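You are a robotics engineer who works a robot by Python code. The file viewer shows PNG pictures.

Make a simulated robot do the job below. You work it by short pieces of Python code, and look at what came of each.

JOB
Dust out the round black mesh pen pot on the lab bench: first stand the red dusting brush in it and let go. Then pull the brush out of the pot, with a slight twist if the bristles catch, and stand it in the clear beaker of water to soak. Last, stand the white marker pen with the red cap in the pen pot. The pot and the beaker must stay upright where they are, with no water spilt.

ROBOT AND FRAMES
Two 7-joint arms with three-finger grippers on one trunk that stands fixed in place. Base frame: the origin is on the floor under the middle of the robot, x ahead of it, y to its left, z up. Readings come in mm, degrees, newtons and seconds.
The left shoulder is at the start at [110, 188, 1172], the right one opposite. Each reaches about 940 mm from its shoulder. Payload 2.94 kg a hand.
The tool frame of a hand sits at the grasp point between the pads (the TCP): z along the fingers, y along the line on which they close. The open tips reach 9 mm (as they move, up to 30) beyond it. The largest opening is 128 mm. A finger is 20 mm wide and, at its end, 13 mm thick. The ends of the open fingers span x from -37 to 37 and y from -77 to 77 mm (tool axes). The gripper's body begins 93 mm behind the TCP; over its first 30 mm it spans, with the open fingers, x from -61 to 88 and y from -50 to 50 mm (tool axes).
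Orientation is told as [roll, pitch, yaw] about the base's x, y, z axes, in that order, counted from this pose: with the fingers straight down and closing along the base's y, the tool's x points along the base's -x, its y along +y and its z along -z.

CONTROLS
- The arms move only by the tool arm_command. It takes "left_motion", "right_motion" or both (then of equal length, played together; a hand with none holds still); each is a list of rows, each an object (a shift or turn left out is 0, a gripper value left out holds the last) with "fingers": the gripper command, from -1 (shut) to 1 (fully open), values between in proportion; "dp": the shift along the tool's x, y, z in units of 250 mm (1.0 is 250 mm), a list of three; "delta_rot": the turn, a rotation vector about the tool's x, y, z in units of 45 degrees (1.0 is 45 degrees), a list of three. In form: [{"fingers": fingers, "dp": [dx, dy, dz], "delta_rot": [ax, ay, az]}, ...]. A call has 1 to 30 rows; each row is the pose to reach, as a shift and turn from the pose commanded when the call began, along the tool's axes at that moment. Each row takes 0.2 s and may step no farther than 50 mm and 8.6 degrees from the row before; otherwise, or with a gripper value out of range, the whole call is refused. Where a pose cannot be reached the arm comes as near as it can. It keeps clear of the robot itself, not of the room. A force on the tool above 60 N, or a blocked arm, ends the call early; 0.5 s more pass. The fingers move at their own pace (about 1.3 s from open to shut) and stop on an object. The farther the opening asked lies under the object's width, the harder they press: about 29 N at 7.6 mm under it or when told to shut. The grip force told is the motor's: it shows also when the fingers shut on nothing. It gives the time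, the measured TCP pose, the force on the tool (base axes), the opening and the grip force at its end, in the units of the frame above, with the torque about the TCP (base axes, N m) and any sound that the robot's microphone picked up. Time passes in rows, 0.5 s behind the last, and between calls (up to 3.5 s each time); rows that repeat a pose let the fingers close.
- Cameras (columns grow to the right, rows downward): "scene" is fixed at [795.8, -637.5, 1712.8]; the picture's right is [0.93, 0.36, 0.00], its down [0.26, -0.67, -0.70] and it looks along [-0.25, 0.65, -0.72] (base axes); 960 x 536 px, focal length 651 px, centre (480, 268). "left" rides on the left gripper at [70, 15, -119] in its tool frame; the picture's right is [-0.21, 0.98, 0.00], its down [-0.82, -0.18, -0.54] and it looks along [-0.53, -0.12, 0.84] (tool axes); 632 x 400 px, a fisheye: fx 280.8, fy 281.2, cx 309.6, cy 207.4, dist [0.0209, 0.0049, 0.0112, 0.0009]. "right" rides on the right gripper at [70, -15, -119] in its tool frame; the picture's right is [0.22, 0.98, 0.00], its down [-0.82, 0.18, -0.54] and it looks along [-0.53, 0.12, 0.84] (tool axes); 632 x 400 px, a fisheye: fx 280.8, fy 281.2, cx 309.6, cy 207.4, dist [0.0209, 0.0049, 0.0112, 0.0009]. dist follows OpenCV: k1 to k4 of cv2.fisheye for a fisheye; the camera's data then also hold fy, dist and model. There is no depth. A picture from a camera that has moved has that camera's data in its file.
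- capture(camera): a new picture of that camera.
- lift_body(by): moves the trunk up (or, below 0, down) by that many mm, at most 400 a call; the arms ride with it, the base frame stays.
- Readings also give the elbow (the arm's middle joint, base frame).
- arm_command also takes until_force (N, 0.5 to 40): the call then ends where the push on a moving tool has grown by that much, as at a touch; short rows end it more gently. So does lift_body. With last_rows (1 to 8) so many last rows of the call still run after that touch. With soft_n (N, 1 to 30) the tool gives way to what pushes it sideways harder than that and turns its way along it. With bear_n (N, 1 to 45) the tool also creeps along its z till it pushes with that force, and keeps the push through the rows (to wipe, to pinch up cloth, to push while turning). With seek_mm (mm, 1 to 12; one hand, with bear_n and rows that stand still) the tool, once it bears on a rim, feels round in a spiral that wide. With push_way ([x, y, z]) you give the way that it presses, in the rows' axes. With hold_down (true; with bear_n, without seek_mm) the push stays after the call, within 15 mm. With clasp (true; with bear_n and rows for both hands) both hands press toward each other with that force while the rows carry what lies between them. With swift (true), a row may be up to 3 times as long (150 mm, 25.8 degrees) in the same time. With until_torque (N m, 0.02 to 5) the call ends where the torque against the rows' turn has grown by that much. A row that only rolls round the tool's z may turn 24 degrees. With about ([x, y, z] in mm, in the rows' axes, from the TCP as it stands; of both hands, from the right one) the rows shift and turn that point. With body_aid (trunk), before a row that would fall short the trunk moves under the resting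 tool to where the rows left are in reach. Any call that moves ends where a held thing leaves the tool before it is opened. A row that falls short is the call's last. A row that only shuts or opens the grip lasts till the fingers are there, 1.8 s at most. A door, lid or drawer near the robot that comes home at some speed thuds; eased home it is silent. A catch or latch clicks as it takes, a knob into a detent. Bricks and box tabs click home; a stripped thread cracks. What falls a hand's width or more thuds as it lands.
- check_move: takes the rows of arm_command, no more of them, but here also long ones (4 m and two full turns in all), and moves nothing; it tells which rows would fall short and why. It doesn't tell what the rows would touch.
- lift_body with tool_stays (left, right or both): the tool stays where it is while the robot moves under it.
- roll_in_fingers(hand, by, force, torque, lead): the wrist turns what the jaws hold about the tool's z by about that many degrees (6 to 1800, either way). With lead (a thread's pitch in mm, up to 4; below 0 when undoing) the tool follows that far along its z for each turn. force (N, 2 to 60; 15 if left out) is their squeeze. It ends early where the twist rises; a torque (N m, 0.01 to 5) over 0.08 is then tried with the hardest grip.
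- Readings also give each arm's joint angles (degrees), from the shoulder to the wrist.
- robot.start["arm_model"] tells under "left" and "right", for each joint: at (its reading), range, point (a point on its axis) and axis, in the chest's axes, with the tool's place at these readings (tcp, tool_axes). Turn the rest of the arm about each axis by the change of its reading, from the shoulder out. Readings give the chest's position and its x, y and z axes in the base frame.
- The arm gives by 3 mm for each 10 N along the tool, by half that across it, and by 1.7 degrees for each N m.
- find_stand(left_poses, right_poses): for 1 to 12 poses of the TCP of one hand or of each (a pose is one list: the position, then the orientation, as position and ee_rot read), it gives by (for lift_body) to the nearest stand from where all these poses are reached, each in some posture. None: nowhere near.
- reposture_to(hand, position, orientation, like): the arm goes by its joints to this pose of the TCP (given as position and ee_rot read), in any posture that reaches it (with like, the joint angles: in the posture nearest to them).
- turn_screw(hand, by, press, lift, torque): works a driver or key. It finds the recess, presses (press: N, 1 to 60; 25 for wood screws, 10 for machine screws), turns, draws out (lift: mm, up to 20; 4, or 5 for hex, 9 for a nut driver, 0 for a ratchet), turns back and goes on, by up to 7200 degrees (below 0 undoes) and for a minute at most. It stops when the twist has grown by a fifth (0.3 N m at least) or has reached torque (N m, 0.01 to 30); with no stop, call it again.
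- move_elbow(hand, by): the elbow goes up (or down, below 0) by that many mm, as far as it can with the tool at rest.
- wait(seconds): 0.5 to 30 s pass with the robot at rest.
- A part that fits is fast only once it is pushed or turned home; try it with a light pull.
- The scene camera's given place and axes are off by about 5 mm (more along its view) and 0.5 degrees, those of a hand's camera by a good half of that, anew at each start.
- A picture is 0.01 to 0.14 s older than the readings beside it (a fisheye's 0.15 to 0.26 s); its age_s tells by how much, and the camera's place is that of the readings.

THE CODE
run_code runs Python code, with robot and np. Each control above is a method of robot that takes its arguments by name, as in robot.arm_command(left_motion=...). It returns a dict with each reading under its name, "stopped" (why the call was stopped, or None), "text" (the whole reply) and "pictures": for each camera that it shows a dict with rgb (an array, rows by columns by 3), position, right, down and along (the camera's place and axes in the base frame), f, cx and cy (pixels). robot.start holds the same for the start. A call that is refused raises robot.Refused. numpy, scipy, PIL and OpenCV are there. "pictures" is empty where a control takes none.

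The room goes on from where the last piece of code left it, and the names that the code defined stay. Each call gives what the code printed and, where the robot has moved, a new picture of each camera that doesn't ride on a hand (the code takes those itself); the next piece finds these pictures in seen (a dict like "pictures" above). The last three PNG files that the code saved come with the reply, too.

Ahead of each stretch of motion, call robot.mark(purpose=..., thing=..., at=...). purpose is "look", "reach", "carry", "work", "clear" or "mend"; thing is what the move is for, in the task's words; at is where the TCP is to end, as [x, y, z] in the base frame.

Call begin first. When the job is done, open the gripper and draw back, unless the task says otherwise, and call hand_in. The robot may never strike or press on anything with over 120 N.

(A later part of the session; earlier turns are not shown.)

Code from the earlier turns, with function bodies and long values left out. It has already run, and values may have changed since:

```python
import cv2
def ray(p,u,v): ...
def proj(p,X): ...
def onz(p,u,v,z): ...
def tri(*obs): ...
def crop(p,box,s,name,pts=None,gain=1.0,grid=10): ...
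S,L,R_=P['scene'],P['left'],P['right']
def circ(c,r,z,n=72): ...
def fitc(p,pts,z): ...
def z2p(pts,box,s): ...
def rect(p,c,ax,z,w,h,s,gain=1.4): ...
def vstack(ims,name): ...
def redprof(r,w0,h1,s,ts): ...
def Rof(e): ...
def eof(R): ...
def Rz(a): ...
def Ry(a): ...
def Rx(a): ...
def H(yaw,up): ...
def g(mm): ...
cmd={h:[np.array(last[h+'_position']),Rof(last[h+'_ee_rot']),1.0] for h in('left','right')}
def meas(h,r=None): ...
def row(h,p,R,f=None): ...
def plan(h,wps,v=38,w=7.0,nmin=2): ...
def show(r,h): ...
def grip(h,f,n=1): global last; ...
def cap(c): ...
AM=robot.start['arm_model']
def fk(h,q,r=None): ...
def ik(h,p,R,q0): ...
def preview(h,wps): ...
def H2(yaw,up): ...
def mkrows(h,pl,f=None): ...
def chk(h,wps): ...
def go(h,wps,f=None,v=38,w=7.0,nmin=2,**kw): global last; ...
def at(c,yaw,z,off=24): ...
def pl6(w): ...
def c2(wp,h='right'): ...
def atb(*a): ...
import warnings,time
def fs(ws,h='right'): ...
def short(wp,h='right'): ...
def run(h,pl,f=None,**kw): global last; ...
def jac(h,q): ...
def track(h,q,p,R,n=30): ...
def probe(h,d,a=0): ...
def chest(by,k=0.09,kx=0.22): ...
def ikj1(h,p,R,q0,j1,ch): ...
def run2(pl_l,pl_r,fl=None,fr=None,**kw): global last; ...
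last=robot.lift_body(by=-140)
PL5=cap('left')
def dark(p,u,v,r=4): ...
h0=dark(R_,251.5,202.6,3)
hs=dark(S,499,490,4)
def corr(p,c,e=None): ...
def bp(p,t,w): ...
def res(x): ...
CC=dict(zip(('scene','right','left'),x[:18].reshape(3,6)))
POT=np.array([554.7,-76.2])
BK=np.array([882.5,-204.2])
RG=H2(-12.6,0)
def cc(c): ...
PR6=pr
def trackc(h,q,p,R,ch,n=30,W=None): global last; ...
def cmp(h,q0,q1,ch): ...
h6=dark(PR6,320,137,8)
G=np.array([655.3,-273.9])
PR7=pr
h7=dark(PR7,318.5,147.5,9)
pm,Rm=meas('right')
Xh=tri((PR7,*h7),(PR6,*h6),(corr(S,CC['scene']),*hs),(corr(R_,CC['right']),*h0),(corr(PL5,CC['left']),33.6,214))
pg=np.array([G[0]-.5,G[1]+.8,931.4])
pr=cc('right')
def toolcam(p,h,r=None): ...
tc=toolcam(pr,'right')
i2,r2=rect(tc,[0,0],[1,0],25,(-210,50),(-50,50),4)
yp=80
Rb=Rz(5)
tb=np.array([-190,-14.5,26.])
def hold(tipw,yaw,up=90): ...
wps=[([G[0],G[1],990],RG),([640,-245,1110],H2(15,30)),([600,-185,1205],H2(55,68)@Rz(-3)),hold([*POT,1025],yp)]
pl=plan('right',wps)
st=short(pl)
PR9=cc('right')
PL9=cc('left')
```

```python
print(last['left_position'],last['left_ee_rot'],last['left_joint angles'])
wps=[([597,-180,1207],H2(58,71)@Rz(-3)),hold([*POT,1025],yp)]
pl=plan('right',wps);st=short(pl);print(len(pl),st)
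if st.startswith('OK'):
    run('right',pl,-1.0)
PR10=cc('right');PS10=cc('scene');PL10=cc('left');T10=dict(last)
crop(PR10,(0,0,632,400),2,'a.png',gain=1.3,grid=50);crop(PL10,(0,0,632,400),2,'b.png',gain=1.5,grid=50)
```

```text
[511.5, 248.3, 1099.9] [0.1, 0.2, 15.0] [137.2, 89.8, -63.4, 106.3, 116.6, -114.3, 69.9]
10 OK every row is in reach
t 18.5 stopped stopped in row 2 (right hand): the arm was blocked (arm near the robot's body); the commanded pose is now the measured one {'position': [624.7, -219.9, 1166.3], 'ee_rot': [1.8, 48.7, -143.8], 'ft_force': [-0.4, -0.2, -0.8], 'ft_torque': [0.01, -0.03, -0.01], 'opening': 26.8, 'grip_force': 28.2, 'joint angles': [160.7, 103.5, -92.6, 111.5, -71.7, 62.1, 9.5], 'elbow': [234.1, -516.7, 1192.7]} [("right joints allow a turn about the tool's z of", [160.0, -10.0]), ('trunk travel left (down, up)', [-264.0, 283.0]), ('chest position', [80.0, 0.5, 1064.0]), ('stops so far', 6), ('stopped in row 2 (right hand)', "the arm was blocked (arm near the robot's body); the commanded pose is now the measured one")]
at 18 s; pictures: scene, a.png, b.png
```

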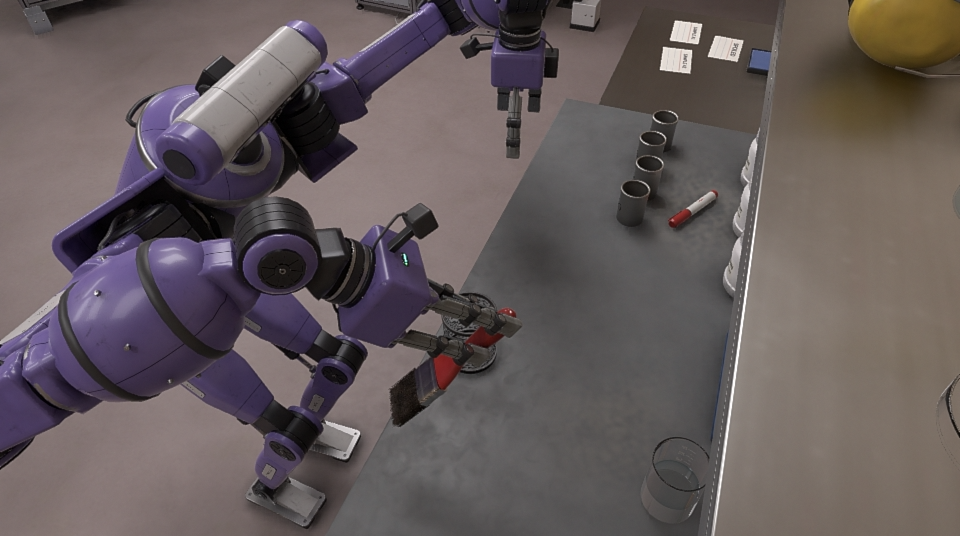

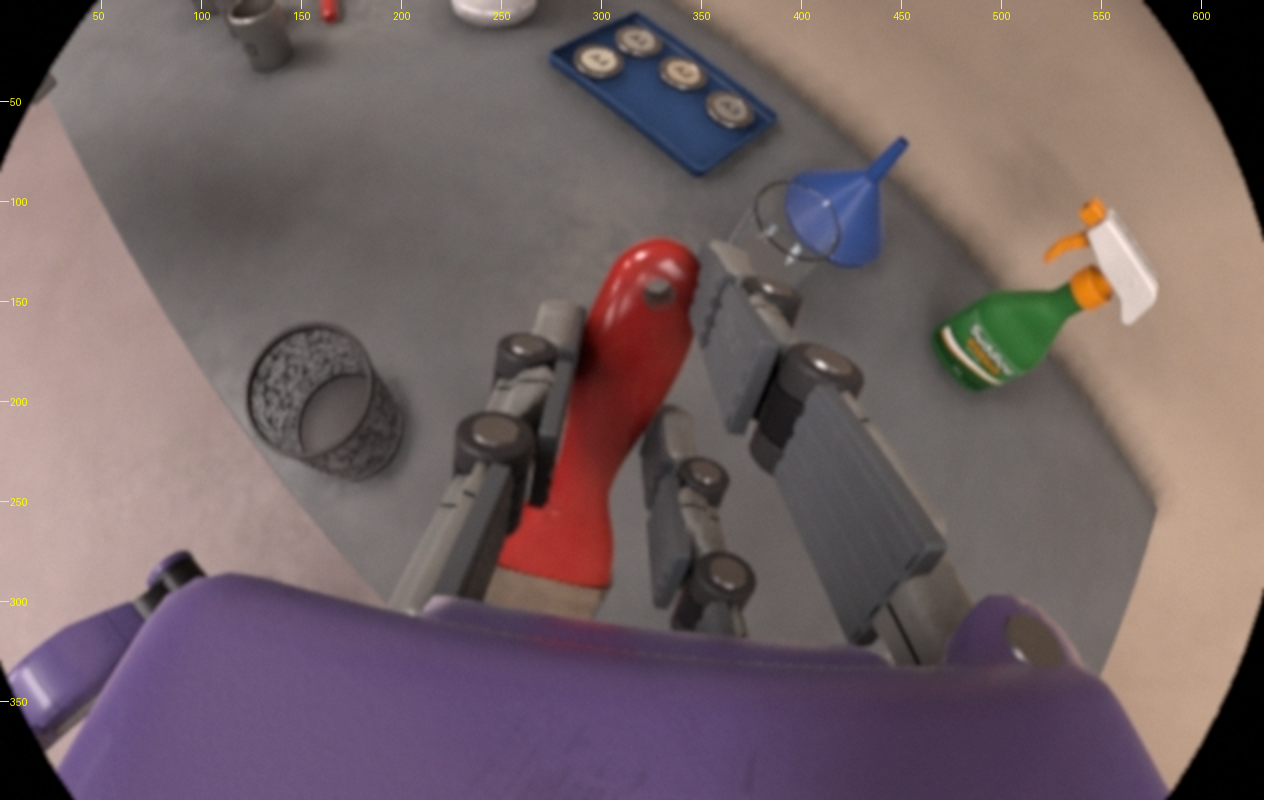

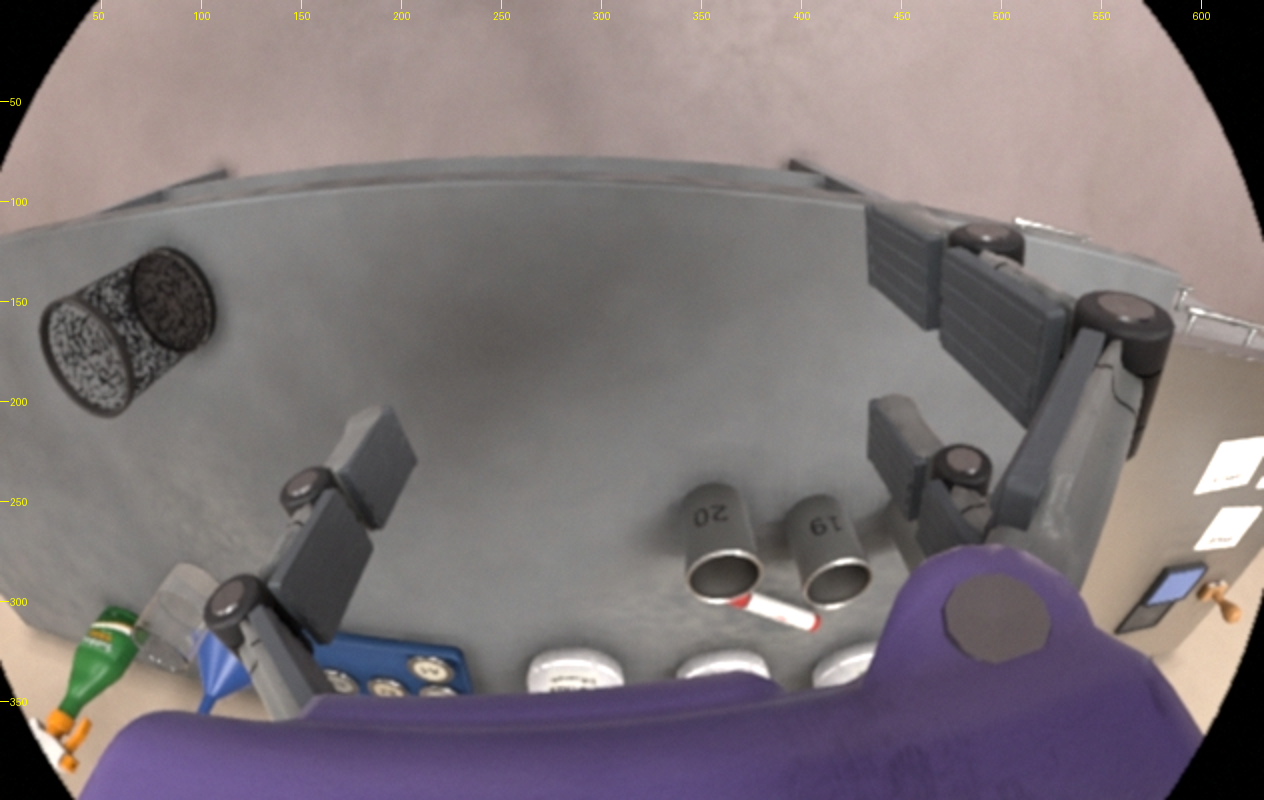

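```python
def fkoff(h):
    a,b,_=fk(h,np.array(last[h+'_joint angles']));return meas(h)[0]-a
def jprev(h,qt,pt=None,n=6):
    q=np.array(last[h+'_joint angles']);o=fkoff(h)
    for s in np.linspace(0,1,n):
        a,b,pts=fk(h,q+(qt-q)*s);print((a+o).round(1),'pt',None if pt is None else (a+o+b@pt).round(1),'elb',pts[3].round(),'wr',pts[5].round())
q=np.array(last['right_joint angles'])
for yp in (70,80,90):
    w=hold([*POT,1015],yp);qt,e=ikj1('right',w[0]-fkoff('right'),w[1],np.array([0,105,-110,115,10,40,-85.]),168,last);print(yp,qt,e)
    qq=qt
    for z in (960,920,903):
        w2=hold([*POT,z],yp);qq=track('right',qq,w2[0]-fkoff('right'),w2[1]);print('   ',z,qq.round(1))
    qq=track('right',qq,w2[0]-fkoff('right')-w2[1][:,2]*50,w2[1]);print('    back',qq.round(1))
yp=80;w=hold([*POT,1015],yp);qt,e=ikj1('right',w[0]-fkoff('right'),w[1],np.array([0,105,-110,115,10,40,-85.]),168,last)
jprev('right',qt,tb,9)
def brushpts(p,R):
    X=np.array([[t,y,z] for t in(0,54,93) for y in(-25.5,25.5) for z in(-6.5,6.5)]+[[210.5,0,0],[224,0,0]])
    return p+(tb+X@Rb.T)@R.T
crop(PS10,(370,290,540,440),7,'a.png',pts=proj(PS10,brushpts(*meas('right'))),gain=1.5)
crop(PR10,(110,150,220,250),8,'b.png',pts=np.r_[proj(PR10,circ(POT,42,901,24)),proj(PR10,circ(POT,42,992,24))],gain=1.5)
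crop(PR10,(345,70,455,160),8,'c.png',pts=np.r_[proj(PR10,circ(BK,34.5,900,24)),proj(PR10,circ(BK,34.9,992,24))],gain=1.5)
```

```text
70 [ 168.    110.67 -116.09  123.9     6.56   26.58  -82.33] 1.6934335952851921e-12
    960 [ 164.3  111.3 -121.6  126.7   16.9   25.9  -99.8]
    920 [ 161.4  110.6 -125.9  127.9   25.5   26.7 -113.8]
    903 [ 160.   110.  -127.6  128.1   29.3   27.3 -119.9]
    back [ 157.7  118.8 -124.   127.2   14.5   33.5 -106.4]
80 [ 168.    105.32 -120.04  115.16   15.05   41.35  -91.34] 3.539469129507616e-13
    960 [ 162.6  105.6 -123.   117.9   19.9   41.1 -103.1]
    920 [ 158.3  104.9 -125.1  119.    24.    41.6 -112.3]
    903 [ 156.4  104.3 -126.   119.3   25.8   42.  -116.3]
    back [ 157.   110.8 -126.2  116.7   17.7   48.5 -109.3]
90 [ 168.     98.37 -124.51  106.05   20.85   56.12  -97.11] 2.471696774444108e-13
    960 [ 162.5   98.5 -126.4  108.7   23.    55.8 -106.1]
    920 [ 158.    97.8 -127.7  109.9   24.9   56.  -113.1]
    903 [ 156.    97.2 -128.2  110.1   25.8   56.2 -116.1]
    back [ 156.6  101.5 -129.5  105.9   21.2   63.1 -112.4]
[ 624.7 -219.9 1166.3] pt [ 531.5 -270.9 1006. ] elb [ 233. -516. 1194.] wr [ 475. -319. 1323.]
[ 603.6 -190.5 1151.5] pt [ 518.1 -256.   992.2] elb [ 233. -516. 1193.] wr [ 481. -321. 1309.]
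[ 582.7 -164.2 1145. ] pt [ 509.9 -235.8  982. ] elb [ 232. -517. 1191.] wr [ 487. -322. 1295.]
[ 564.1 -141.8 1145.8] pt [ 506.  -210.4  975.8] elb [ 231. -518. 1190.] wr [ 492. -324. 1280.]
[ 549.5 -123.7 1152.8] pt [ 506.  -181.3  974.5] elb [ 230. -519. 1188.] wr [ 496. -326. 1266.]
[ 540.  -110.5 1164.3] pt [ 510.2 -150.5  978.5] elb [ 229. -519. 1187.] wr [ 499. -328. 1251.]
[ 536.5 -102.4 1178.3] pt [ 519.4 -120.9  987.6] elb [ 228. -520. 1185.] wr [ 502. -330. 1236.]
[ 539.3  -99.4 1192.7] pt [ 534.1  -95.3 1000.5] elb [ 227. -521. 1184.] wr [ 505. -333. 1221.]
[ 548.1 -101.4 1205.5] pt [ 554.7  -76.2 1015. ] elb [ 226. -522. 1182.] wr [ 506. -335. 1205.]
at 18 s; pictures: a.png, b.png, c.png
```

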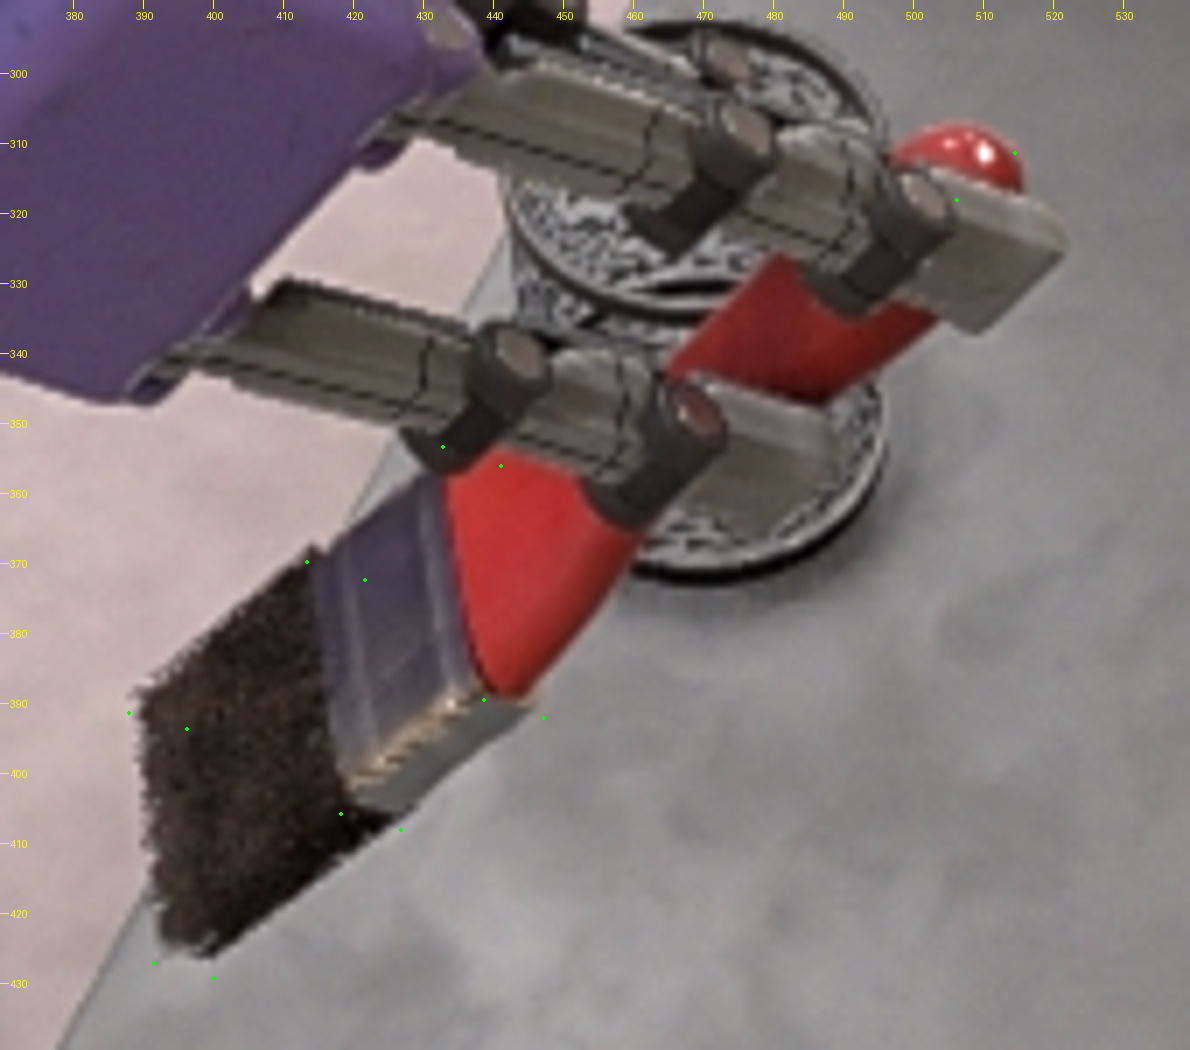

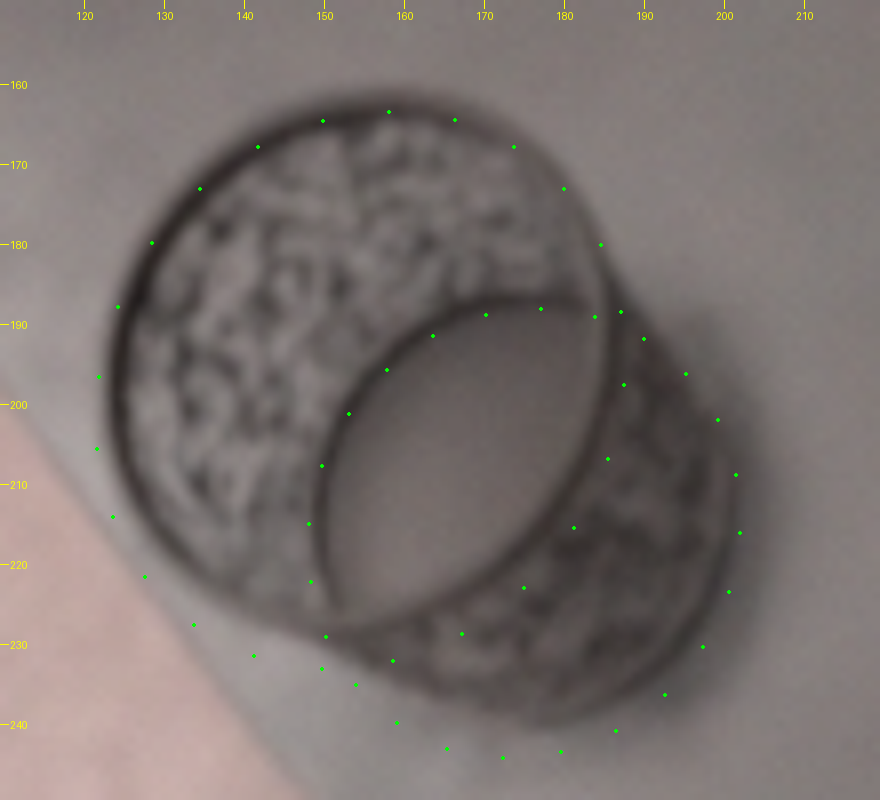

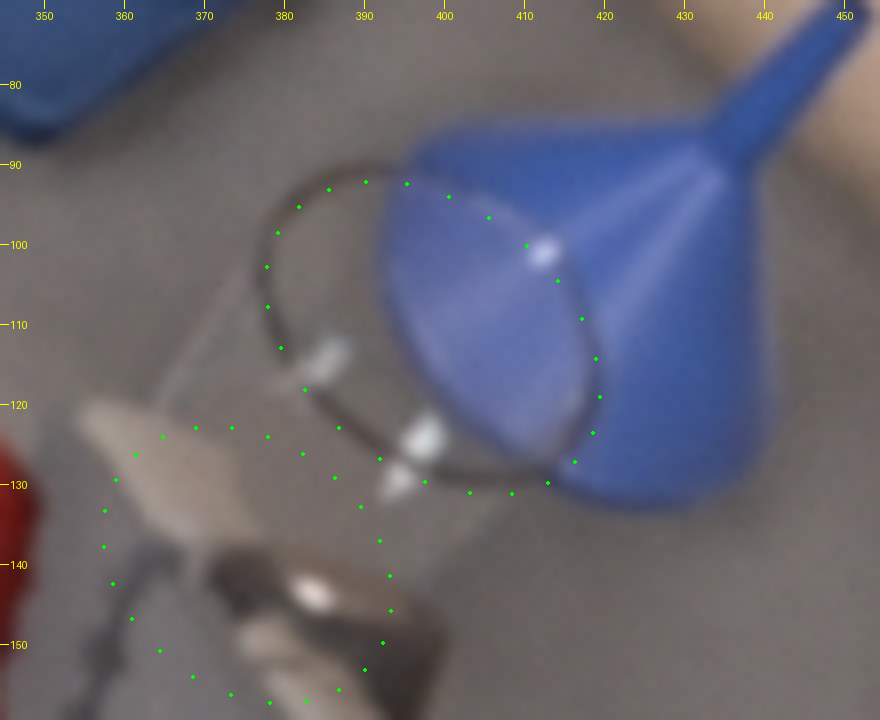

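```python
tb=np.array([-189.5,-15.5,24.5])
def chest(by):  # relative to now (-103)
    a=np.radians(36.25-0.049*by)
    return {'chest position':[80-0.165*by,.5,1064+0.935*by],'chest axes':[[np.cos(a),0,-np.sin(a)],[0,1,0],[np.sin(a),0,np.cos(a)]]}
o=fkoff('right')
for yp in (58,64,70):
    w=hold([POT[0]+15,POT[1]-35,1035],yp);qt,e=ikj1('right',w[0]-o,w[1],np.array([0,105,-110,115,10,30,-85.]),168,last);print(yp,qt.round(1))
    qq=qt
    for z in (1010,960,920,903):
        w2=hold([*POT,z],yp);qq=track('right',qq,w2[0]-o,w2[1]);print('   ',z,qq.round(1))
    qq=track('right',qq,w2[0]-o-w2[1][:,2]*40,w2[1]);print('    back',qq.round(1))
    if yp==64:jprev('right',qt,tb,9)
for by in(0,-50,-100):
  for yb in (30,40,50):
    for z,q0 in((1010,[0,80,-120,70,30,30,-100]),(903,[0,75,-140,75,70,40,-130])):
        w=hold([*BK,z],yb);qq,e=ikj1('right',w[0],w[1],np.array(q0,float),162,chest(by));print(by,yb,z,qq.round(),round(e,1))
```

```text
58 [ 168.   115.8 -109.9  127.3  -21.2   17.8  -52.5]
    1010 [ 165.4  114.2 -110.3  133.9  -24.8    9.3  -49.9]
    960 [ 180.5  116.2 -134.2  136.    -5.8    6.6  -77.6]
    920 [ 195.8  119.5 -155.6  136.3   -1.2    5.8  -89.8]
    903 [ 199.7  121.3 -161.9  136.2   -1.9    5.8  -92.4]
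    back [ 174.8  126.7 -136.5  138.4   -8.    12.4  -85.6]
64 [ 168.   113.9 -112.1  122.3   -5.3   25.4  -68.9]
    1010 [ 167.8  112.8 -114.7  129.1   -1.3   17.5  -74.6]
    960 [ 168.5  113.5 -124.2  131.5   14.5   16.4  -97.3]
    920 [ 169.7  113.1 -133.   132.5   29.    17.2 -117.7]
    903 [ 169.8  112.6 -136.5  132.7   35.3   18.2 -126.4]
    back [ 161.4  120.8 -126.5  133.1   15.1   22.5 -107.2]
[ 624.7 -219.9 1166.3] pt [ 530.2 -270.6 1007.4] elb [ 233. -516. 1194.] wr [ 475. -319. 1323.]
[ 608.  -194.8 1162.8] pt [ 525.5 -252.3  999.6] elb [ 227. -519. 1190.] wr [ 474. -323. 1311.]
[ 592.  -172.9 1164.5] pt [ 523.9 -230.5  994.8] elb [ 221. -522. 1185.] wr [ 471. -327. 1300.]
[ 577.9 -154.8 1170.7] pt [ 524.8 -206.3  993.8] elb [ 215. -526. 1180.] wr [ 469. -331. 1287.]
[ 566.5 -141.1 1180.3] pt [ 528.4 -181.3  996.8] elb [ 209. -529. 1175.] wr [ 466. -335. 1275.]
[ 558.6 -132.  1192.1] pt [ 534.6 -157.4 1003.6] elb [ 203. -531. 1170.] wr [ 463. -338. 1263.]
[ 554.5 -127.8 1204.5] pt [ 543.6 -136.7 1013.4] elb [ 197. -534. 1164.] wr [ 460. -341. 1250.]
[ 554.4 -128.1 1216.1] pt [ 555.4 -120.9 1024.5] elb [ 191. -536. 1158.] wr [ 457. -344. 1238.]
[ 558.  -132.7 1225.1] pt [ 569.7 -111.2 1035. ] elb [ 186. -539. 1152.] wr [ 453. -346. 1225.]
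70 [ 168.   111.3 -114.5  117.2    3.5   33.7  -78.1]
    1010 [ 167.1  110.4 -116.2  124.1    8.    26.3  -84.4]
    960 [ 163.5  110.9 -121.   126.6   17.6   25.9 -100.5]
    920 [ 160.4  110.2 -125.   127.7   26.3   26.7 -114.5]
    903 [ 158.9  109.6 -126.6  128.    30.1   27.4 -120.6]
    back [ 157.5  116.7 -124.3  127.3   17.7   32.  -109.3]
0 30 1010 [ 162.   81. -130.   84.   81.   12. -147.] 0.0
0 30 903 [ 162.   73. -150.   87.  106.   33. -166.] 0.0
0 40 1010 [ 162.   77. -137.   74.   55.   29. -118.] 0.0
0 40 903 [ 162.   65. -163.   77.   91.   48. -143.] 0.0
0 50 1010 [ 162.   67. -153.   60.   63.   53. -113.] 0.0
0 50 903 [ 162.   54. -180.   70.   95.   67. -132.] 17.9
-50 30 1010 [ 162.   84. -117.   83.   14.    5.  -84.] 0.0
-50 30 903 [ 162.   82. -134.   89.   99.   18. -168.] 0.0
-50 40 1010 [ 162.   81. -122.   73.   27.   24.  -95.] 0.0
-50 40 903 [ 162.   79. -140.   79.   67.   31. -133.] 0.0
-50 50 1010 [ 162.   74. -133.   59.   37.   45.  -98.] 0.0
-50 50 903 [ 162.   69. -154.   66.   67.   53. -122.] 0.0
-100 30 1010 [ 162.   85. -106.   80.  -48.   11.  -25.] 0.0
-100 30 903 [ 162.   87. -121.   89.   86.    7. -159.] 0.0
-100 40 1010 [ 162.   83. -110.   70.   -1.   25.  -71.] 0.0
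-100 40 903 [ 162.   84. -125.   79.   42.   23. -113.] 0.0
-100 50 1010 [ 162.   77. -117.   56.   17.   44.  -83.] 0.0
-100 50 903 [ 162.   78. -133.   66.   43.   43. -108.] 0.0
at 18 s; pictures: none, as the robot has not moved
```

```python
def repost(h,w,qt):
    global last
    try:
        last=robot.reposture_to(hand=h,position=list(map(float,w[0])),orientation=list(map(float,eof(w[1]))),like=list(map(float,qt)))
        show(last,h)
        if last['stopped']:cmd[h][0],cmd[h][1]=meas(h)
        else:cmd[h][0],cmd[h][1]=np.array(w[0],float),w[1]
        return last
    except robot.Refused as ex: print('refused',ex)
yp=66
w=hold([POT[0]+12,POT[1]-30,1040],yp);qt,e=ikj1('right',w[0]-o,w[1],np.array([0,105,-110,115,10,30,-85.]),167,last);print(w[0],qt)
robot.mark(purpose='carry',thing='red dusting brush into the pen pot',at=list(map(float,hold([*POT,903],yp)[0])))
repost('right',w,qt)
PR11=cc('right');PS11=cc('scene');PL11=cc('left');T11=dict(last)
B=brushpts(*meas('right'))
crop(PR11,(0,0,632,400),2,'a.png',gain=1.3,grid=50);crop(PL11,(0,100,160,300),5,'b.png',pts=np.r_[proj(PL11,B),proj(PL11,circ(POT,42,992,24))],gain=1.7)
crop(PS11,(380,130,560,390),4,'c.png',pts=np.r_[proj(PS11,B),proj(PS11,circ(POT,42,992,24))],gain=1.5)
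```

```text
[ 555.75 -128.14 1230.13] [ 167.    112.81 -110.91  121.2    -2.73   27.35  -70.77]
refused it found no way there; nothing moved
at 18 s; pictures: scene, a.png, b.png, c.png
```

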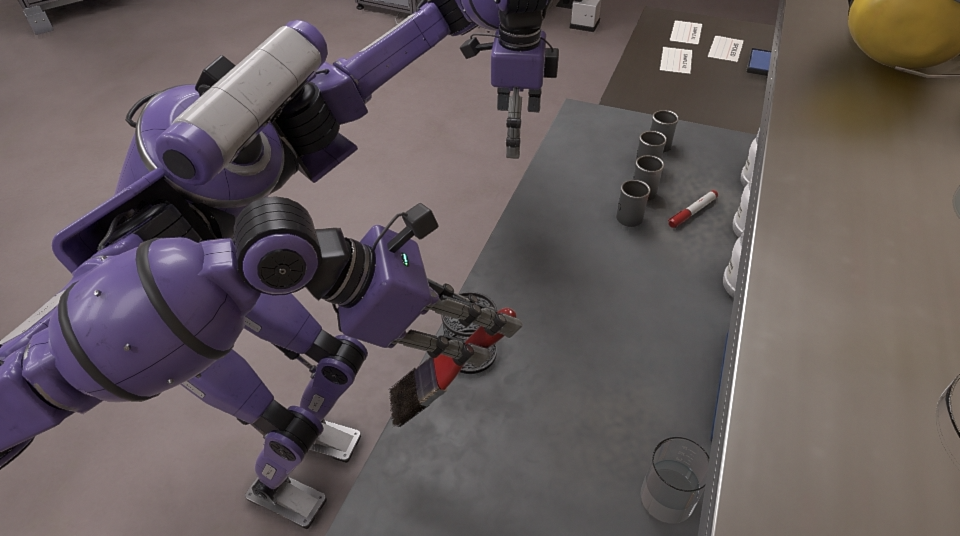

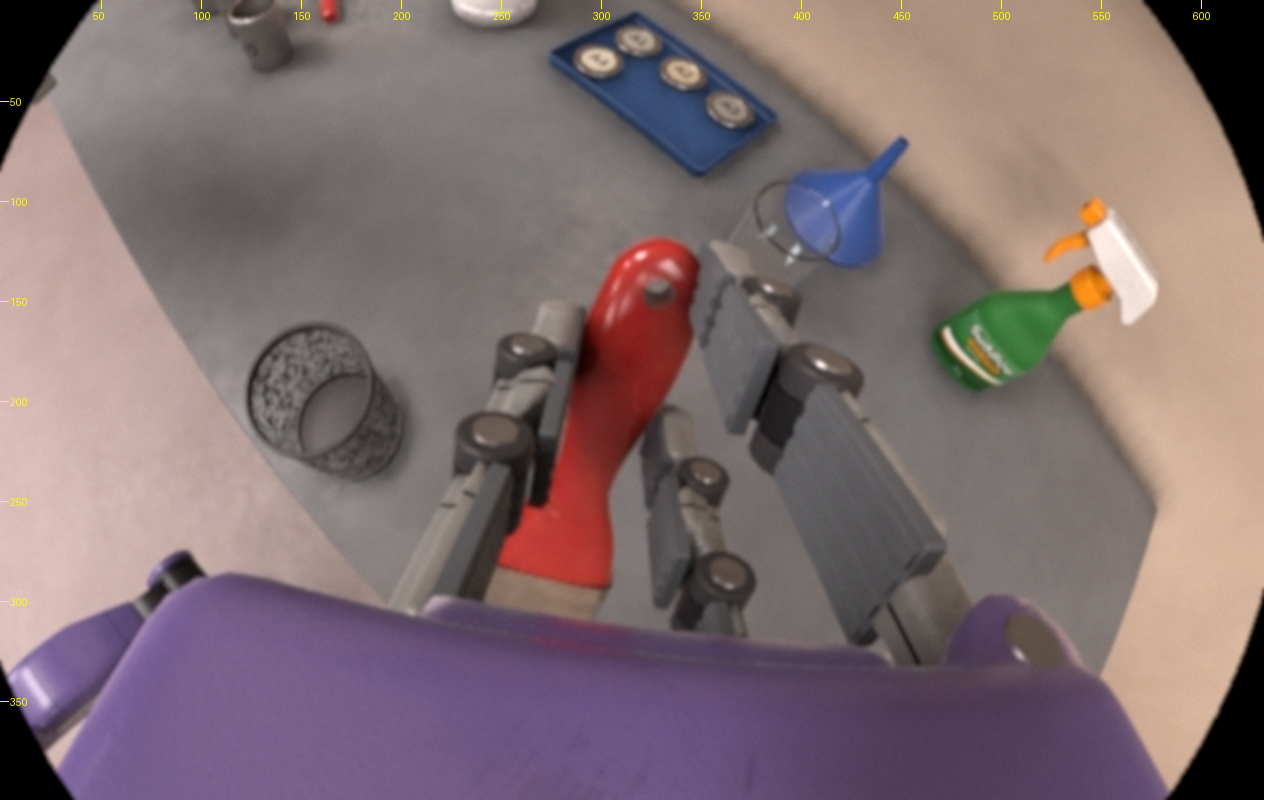

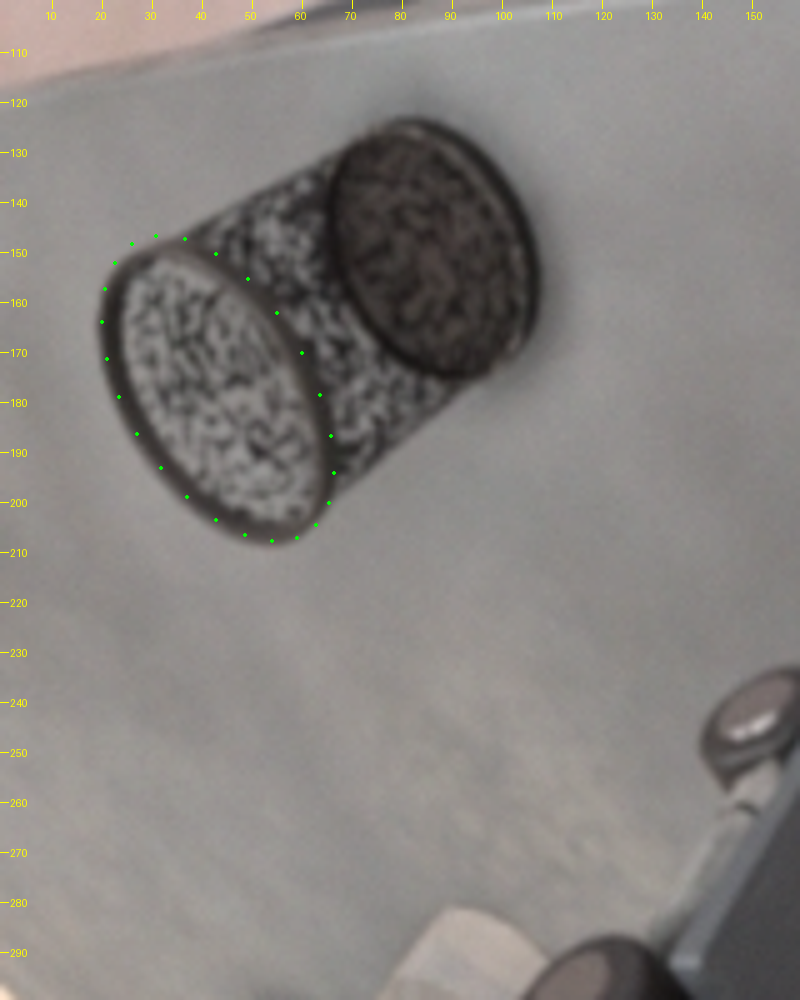

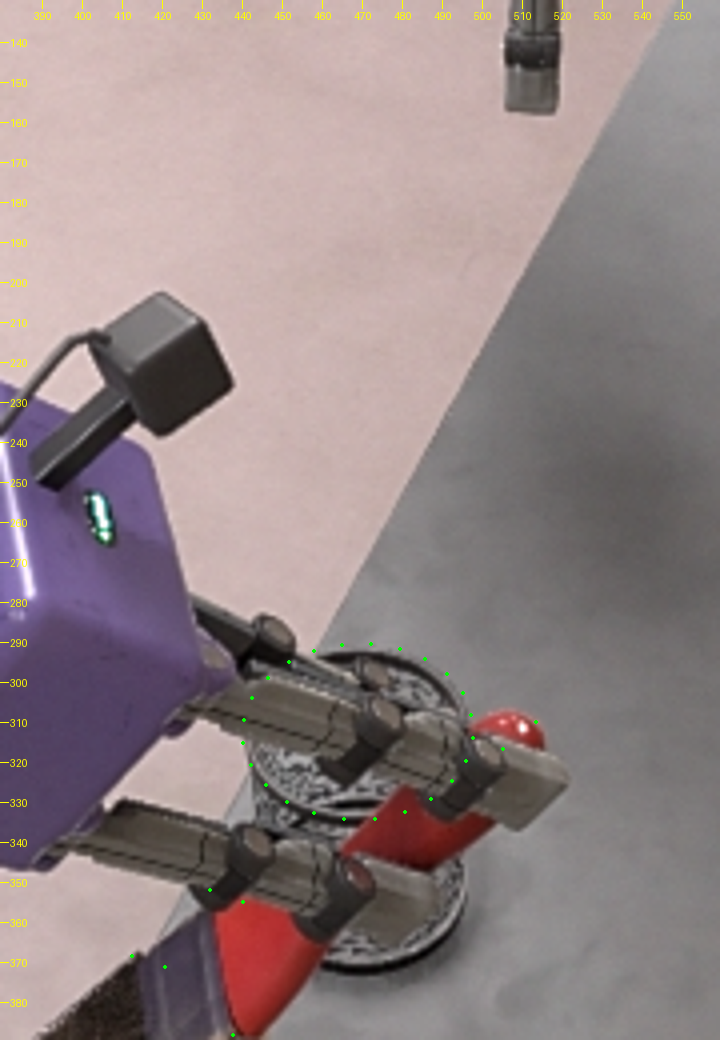

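```python
def fkJ(h,q,r=None):
    r=r or last;m=AM[h];Rr=np.eye(3);t=np.zeros(3);pts=[];axs=[]
    for i in range(7):
        a=np.array(m['axis'][i]);a=a/np.linalg.norm(a);p=np.array(m['point'][i]);pts.append(Rr@p+t);axs.append(Rr@a)
        Ri=cv2.Rodrigues(a*np.radians(q[i]-m['at'][i]))[0];t=t+Rr@(p-Ri@p);Rr=Rr@Ri
    C=np.array(r['chest axes']).T;c=np.array(r['chest position'])
    P_=C@(Rr@np.array(m['tcp'])+t)+c;pts=np.array(pts)@C.T+c;axs=np.array(axs)@C.T
    return P_,C@Rr@np.array(m['tool_axes']).T,np.r_[np.cross(axs,P_-pts).T*np.pi/180,axs.T],pts
def sim(h,pl,q=None,o=None,ch=None,sub=2,clamp=True):
    q=np.array(last[h+'_joint angles'] if q is None else q,float);o=fkoff(h) if o is None else o;out=[];rg=np.array(AM[h]['range'])
    for p,R in pl:
        for k in list(range(sub,0,-1))+[1]:
            a,b,J,_=fkJ(h,q,ch);e=np.r_[p-o-a,np.degrees(cv2.Rodrigues(R@b.T)[0].ravel())]/k
            dq=np.linalg.pinv(J)@e
            if clamp and q[0]+dq[0]>169.5:
                d0=169.5-q[0];dq=np.r_[d0,np.linalg.solve(J[:,1:],e-J[:,0]*d0)]
            q=q+dq
        out.append(q.copy())
    return np.array(out)
sv=list(cmd['right']);cmd['right'][0],cmd['right'][1]=pg,RG
plo=plan('right',[([G[0],G[1],990],RG),([640,-245,1110],H2(15,30)),([600,-185,1205],H2(55,68)@Rz(-3)),hold([*POT,1025],80)]);cmd['right']=sv
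print(sim('right',plo,q=[160.5,75.2,-131.0,88.3,-59.1,74.3,42.1])[:16].round(1))
rng=np.random.default_rng(0);res_=[];t0=time.time()
for i in range(500):
    ye=rng.uniform(56,68);ze=rng.uniform(1015,1050);tm=[rng.uniform(490,560),rng.uniform(-270,-170),rng.uniform(1010,1090)];ym=rng.uniform(35,65);um=rng.uniform(58,85)
    pl=plan('right',[hold(tm,ym,um),hold([*POT,ze],ye)]);Q=sim('right',pl)
    dq=np.abs(np.diff(np.r_[[q],Q],axis=0))
    res_.append((min(Q[0,0]+1.5,Q[1,0]+1,Q[2:,0].min()),len(pl),dq.max(),Q[-1,0],ye,ze,*tm,ym,um,Q[:,5].min()))
res_=np.array(res_);ok=res_[(res_[:,0]>161.5)&(res_[:,2]<16)];print(len(ok),time.time()-t0);print(ok[np.argsort(ok[:,8])][:15].round(1))
```

```text
[[ 161.9   75.7 -130.9   88.4  -59.1   75.4   42.4]
 [ 164.5   75.6 -130.1   86.4  -58.    79.4   41.5]
 [ 166.6   75.5 -129.5   84.9  -57.4   82.3   40.7]
 [ 169.3   76.6 -128.8   86.2  -58.7   82.7   39.7]
 [ 169.4   80.1 -123.3   89.8  -63.5   83.1   39.2]
 [ 169.4   84.  -118.    94.4  -68.3   82.1   37.8]
 [ 169.4   87.7 -113.7   99.2  -72.4   80.1   35.5]
 [ 169.4   91.1 -110.4  103.2  -75.3   77.6   32.6]
 [ 169.5   93.6 -107.9  106.   -76.8   75.4   29.5]
 [ 169.5   95.7 -105.8  107.8  -77.1   73.2   26.1]
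 [ 169.5   98.  -104.1  109.2  -76.5   70.3   21.9]
 [ 169.5  100.4 -102.9  110.4  -75.    66.8   16.9]
 [ 169.4  102.6 -102.   111.1  -72.3   62.9   11.1]
 [ 169.   104.7 -101.4  111.5  -68.5   58.7    4.4]
 [ 168.5  106.5 -101.2  111.6  -63.5   54.6   -3. ]
 [ 167.8  107.9 -101.4  111.6  -57.4   50.7  -11.2]]
116 5.37606143951416
[[ 162.5   10.    13.2  169.5   61.5 1036.   492.  -236.  1010.    49.5   74.4   15.6]
 [ 162.5   12.    14.9  169.5   57.8 1019.4  516.1 -246.2 1010.4   36.    84.7   10.1]
 [ 162.2   10.    14.7  169.5   65.5 1034.5  505.6 -214.2 1011.    56.4   77.4   20.7]
 [ 162.    13.     9.6  169.5   64.1 1025.   500.  -250.6 1011.2   55.6   84.7   18.4]
 [ 162.4    9.     9.6  169.5   59.7 1046.2  503.8 -202.4 1014.4   52.2   78.8   14.4]
 [ 161.8    8.    12.7  168.8   58.3 1035.2  532.2 -173.8 1015.8   50.    78.1   12.1]
 [ 161.7    9.    12.2  162.    57.  1034.8  517.5 -258.1 1016.5   49.1   61.7   10.6]
 [ 161.5   10.    11.3  163.6   56.2 1020.8  527.8 -209.  1016.6   54.1   80.7    8.6]
 [ 162.6   12.     8.5  169.5   57.6 1043.6  494.1 -265.8 1016.9   40.2   78.3   12.4]
 [ 162.7   10.    11.4  169.5   58.1 1028.6  494.4 -197.4 1017.    46.9   81.6   11.3]
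 [ 162.7    9.    13.8  169.5   61.6 1016.1  493.1 -240.4 1017.8   55.6   70.4   14.5]
 [ 161.6    9.     9.2  167.1   57.2 1045.1  540.  -255.1 1018.8   40.2   69.1   12.1]
 [ 162.5   10.    10.   168.1   56.3 1022.3  521.4 -217.6 1020.    48.8   79.1    9.2]
 [ 162.2   11.     9.5  169.5   61.6 1039.9  502.6 -204.7 1020.6   58.9   79.9   16. ]
 [ 162.7    9.    11.5  169.    56.8 1044.5  519.3 -230.8 1020.8   38.4   72.1   11.9]]
at 18 s; pictures: none, as the robot has not moved
```

```python
a,b,pts=fk('right',q);q2,e=ikj1('right',a,b,q,168.5,last);dz=fk('right',q2)[2][3][2]-pts[3][2];print(q2,dz)
robot.mark(purpose='mend',thing='right arm blocked while carrying the brush',at=list(map(float,cmd['right'][0])))
try:
    last=robot.move_elbow(hand='right',by=float(max(10,round(dz))));show(last,'right')
except robot.Refused as ex: print('refused',ex)
yp=64
pl=plan('right',[hold([505,-240,1025],52,80),hold([*POT,1020],yp)]);st=short(pl);print(len(pl),st);print(sim('right',pl).round())
if st.startswith('OK') and last['right_joint angles'][0]>163:
    robot.mark(purpose='carry',thing='red dusting brush into the pen pot',at=list(map(float,hold([*POT,903],yp)[0])))
    run('right',pl,-1.0)
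def look(C,r,tag):
    global PRn,PSn,PLn
    PRn=cc('right');PSn=cc('scene');PLn=cc('left');LOG[tag]=(PRn,PSn,PLn,dict(last))
    B=brushpts(*meas('right'));rim=circ(C,r,991,24)
    crop(PRn,(0,0,632,400),2,'a.png',pts=proj(PRn,rim),gain=1.3,grid=50);crop(PLn,(0,100,160,340),4,'b.png',pts=proj(PLn,np.r_[B,rim]),gain=1.7)
    uv=proj(PSn,np.r_[B,rim,circ(C,r,900,8)]);bx=tuple(int(v) for v in np.r_[np.maximum(uv.min(0)-25,0),np.minimum(uv.max(0)+25,[960,536])])
    crop(PSn,bx,5,'c.png',pts=uv,gain=1.5)
LOG={};look(POT,42,'above')
```

```text
[ 168.5   103.38 -101.25  111.44  -71.36   61.16    9.14] 4.799733199409275
t 19.3 stopped None {'position': [624.5, -219.7, 1166.4], 'ee_rot': [1.8, 48.7, -143.8], 'ft_force': [0.3, 0.8, -0.4], 'ft_torque': [0.0, 0.0, -0.01], 'opening': 26.8, 'grip_force': 28.9, 'joint angles': [167.7, 103.3, -100.4, 111.4, -71.4, 61.3, 9.1], 'elbow': [230.6, -518.7, 1196.8]} [('trunk travel left (down, up)', [-264.0, 283.0]), ('chest position', [79.8, 0.5, 1064.0]), ('stops so far', 6)]
11 OK every row is in reach
[[ 168.  106. -100.  114.  -71.   60.    8.]
 [ 169.  113.  -99.  119.  -68.   57.    4.]
 [ 170.  120.  -97.  123.  -64.   53.   -2.]
 [ 170.  125.  -96.  125.  -59.   49.   -9.]
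 [ 170.  128.  -97.  126.  -52.   46.  -17.]
 [ 170.  130.  -98.  126.  -45.   43.  -26.]
 [ 170.  130. -101.  125.  -38.   41.  -35.]
 [ 170.  128. -105.  126.  -32.   36.  -41.]
 [ 170.  123. -109.  128.  -25.   28.  -49.]
 [ 170.  115. -113.  129.  -12.   20.  -63.]
 [ 170.  112. -115.  128.   -4.   18.  -71.]]
t 21.9 stopped None {'position': [542.4, -98.7, 1208.6], 'ee_rot': [90.4, 84.9, -25.8], 'ft_force': [0.0, -0.3, -0.7], 'ft_torque': [-0.01, 0.02, -0.07], 'opening': 26.8, 'grip_force': 28.8, 'joint angles': [170.6, 112.9, -115.6, 128.6, -5.5, 17.9, -69.3], 'elbow': [192.1, -539.1, 1151.7]} [("right joints allow a turn about the tool's z of", [30.0, -100.0]), ('trunk travel left (down, up)', [-264.0, 283.0]), ('chest position', [80.9, -1.2, 1062.4]), ('stops so far', 6)]
at 22 s; pictures: scene, a.png, b.png, c.png
```

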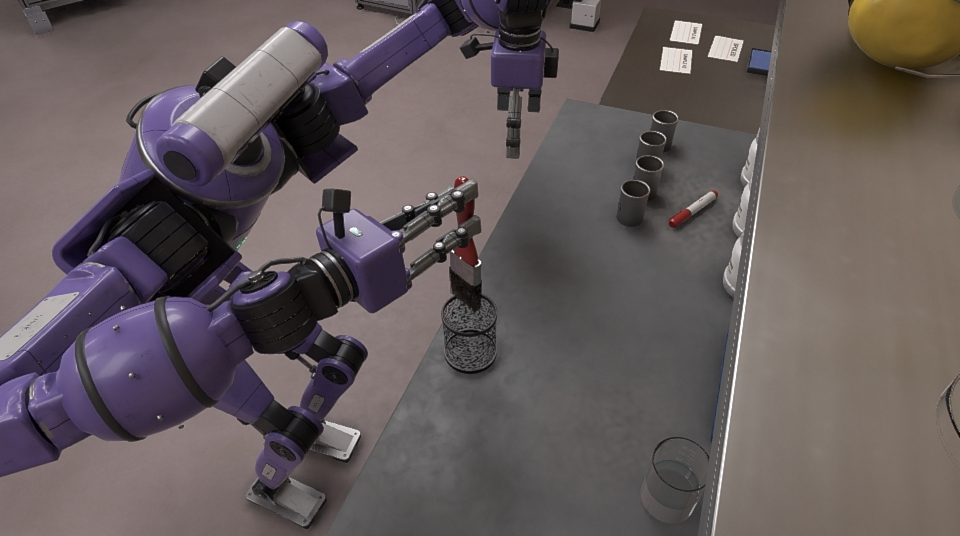

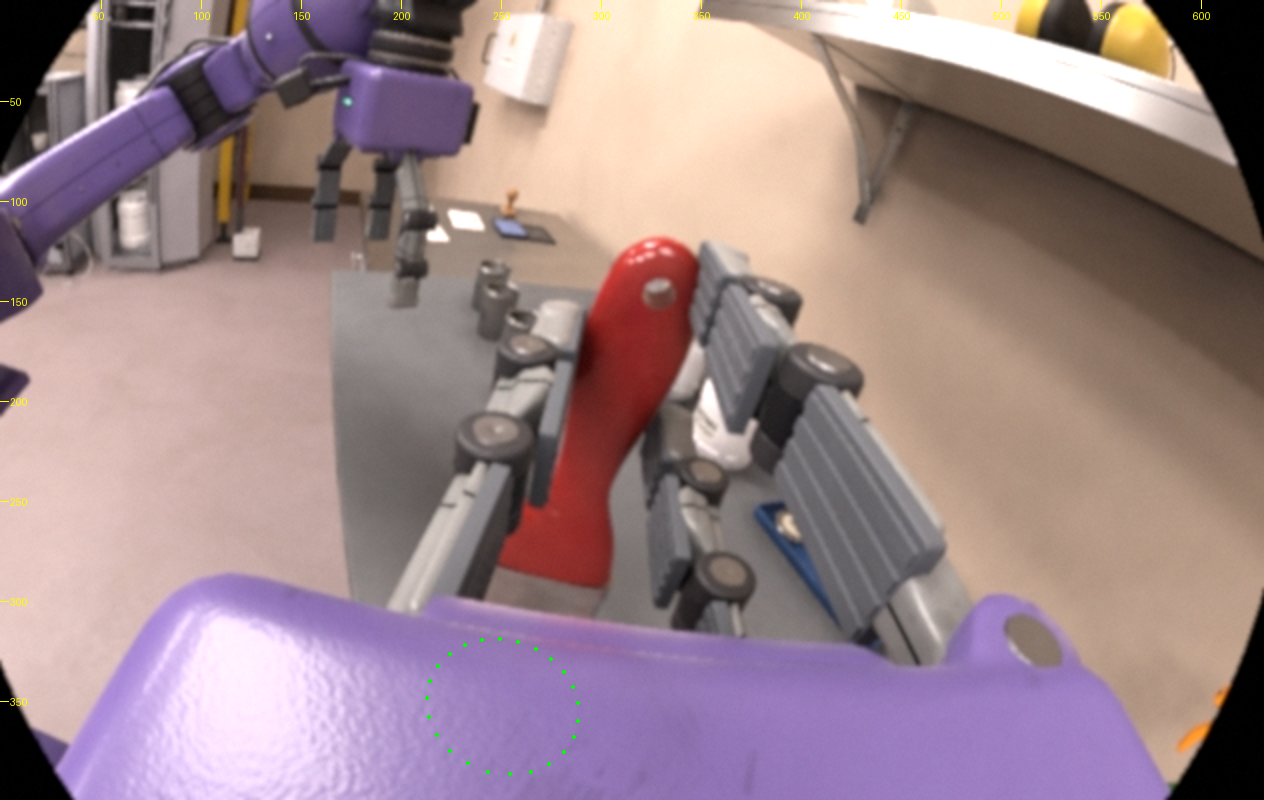

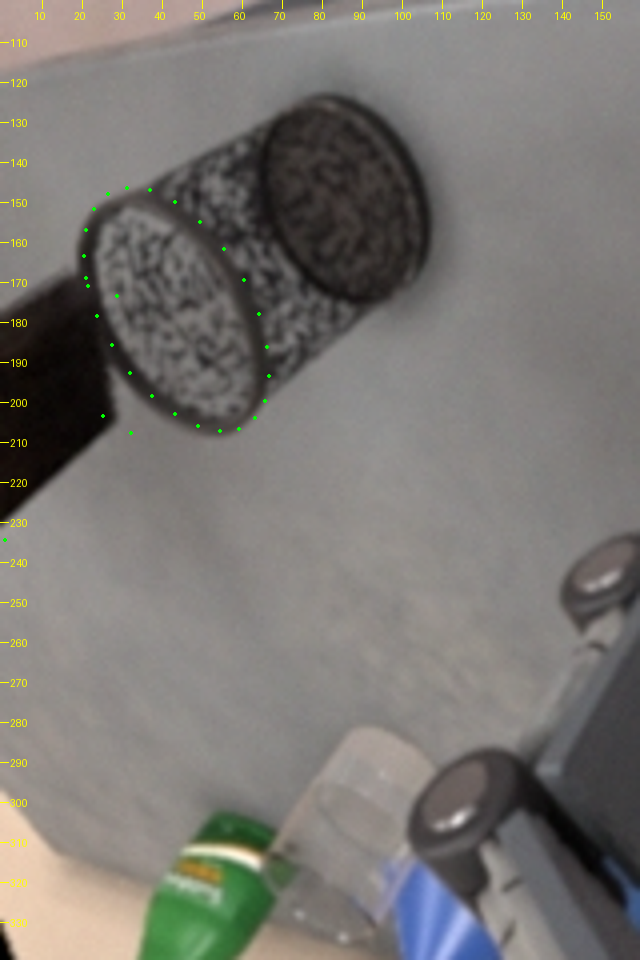

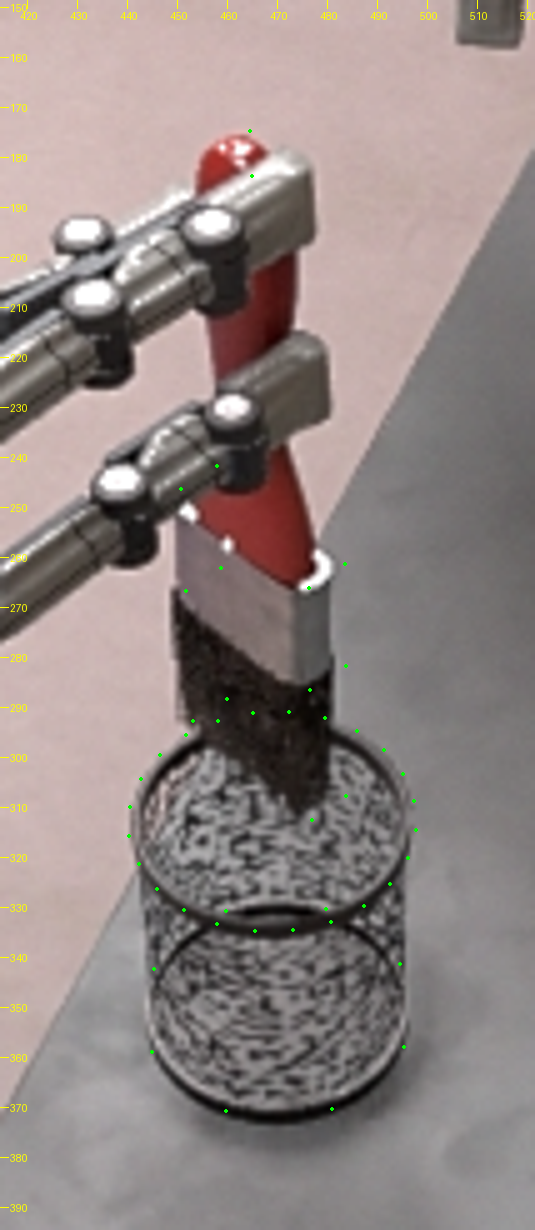

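```python
# shelf edge: hand-camera rays cut with the scene camera's plane
Sc=corr(S,CC['scene'])
def shelfpt(uv,pair):
    o1,d1=ray(Sc,*pair[0]);_,d2=ray(Sc,*pair[1]);n=np.cross(d1,d2);o2,d=ray(PRn,*uv);return o2+d*((o1-o2)@n)/(d@n)
for uv in [(450,29),(500,44),(550,60),(612,81)]: print('low edge',shelfpt(uv,[(697,535),(778,0)]))
for uv in [(500,22),(550,36),(600,50)]: print('top edge',shelfpt(uv,[(712,535),(786,0)]))
PC=POT+[4,0.5]
pl=plan('right',[hold([*PC,990],yp),hold([*PC,915],yp)],v=25);print(len(pl),short(pl));print(sim('right',pl).round())
r=run('right',pl,-1.0)
if not r['stopped'] and abs(r['right_ft_force'][2])<2.5:
    r=run('right',[hold([*PC,z],yp) for z in np.arange(913,893,-1.5)],-1.0,until_force=2.5)
look(POT,42,'in')
```

```text
low edge [ 846.01  119.72 1389.74]
low edge [ 846.67   24.46 1387.85]
low edge [ 846.69  -52.74 1389.54]
low edge [ 846.16 -132.84 1394.71]
top edge [ 848.91   39.61 1421.24]
top edge [ 849.03  -38.92 1421.12]
top edge [ 848.49 -104.85 1424.54]
6 OK every row is in reach
[[ 170.  113. -116.  129.   -3.   18.  -73.]
 [ 169.  113. -119.  130.    5.   17.  -83.]
 [ 169.  113. -124.  131.   12.   17.  -94.]
 [ 170.  113. -128.  131.   21.   17. -105.]
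 [ 169.  113. -132.  132.   29.   17. -117.]
 [ 169.  112. -134.  132.   32.   18. -121.]]
t 23.5 stopped None {'position': [545.6, -96.9, 1104.9], 'ee_rot': [89.7, 84.9, -26.4], 'ft_force': [0.3, 0.9, -0.4], 'ft_torque': [0.02, -0.01, 0.02], 'opening': 26.8, 'grip_force': 28.6, 'joint angles': [169.1, 112.2, -133.0, 132.3, 32.3, 17.3, -121.2], 'elbow': [196.3, -535.0, 1148.2]} [("right joints allow a turn about the tool's z of", [40.0, -50.0]), ('trunk travel left (down, up)', [-264.0, 283.0]), ('chest position', [80.8, -1.1, 1062.5]), ('stops so far', 6)]
t 26.1 stopped stopped in row 10 (right hand): the force on the tool changed by as much as was asked; the commanded pose now lies on the row's line, as far along as the tool got {'position': [545.6, -97.1, 1093.2], 'ee_rot': [90.8, 84.9, -25.5], 'ft_force': [-0.1, -1.0, -0.1], 'ft_torque': [0.02, -0.06, -0.03], 'opening': 26.8, 'grip_force': 28.8, 'joint angles': [168.1, 112.0, -134.7, 132.5, 37.1, 18.2, -127.9], 'elbow': [194.0, -537.6, 1144.6]} [("right joints allow a turn about the tool's z of", [50.0, -40.0]), ('trunk travel left (down, up)', [-262.0, 285.0]), ('chest position', [80.7, -1.1, 1062.5]), ('stops so far', 6), ('stopped in row 10 (right hand)', "the force on the tool changed by as much as was asked; the commanded pose now lies on the row's line, as far along as the tool got")]
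at 26 s; pictures: scene, a.png, b.png, c.png
```

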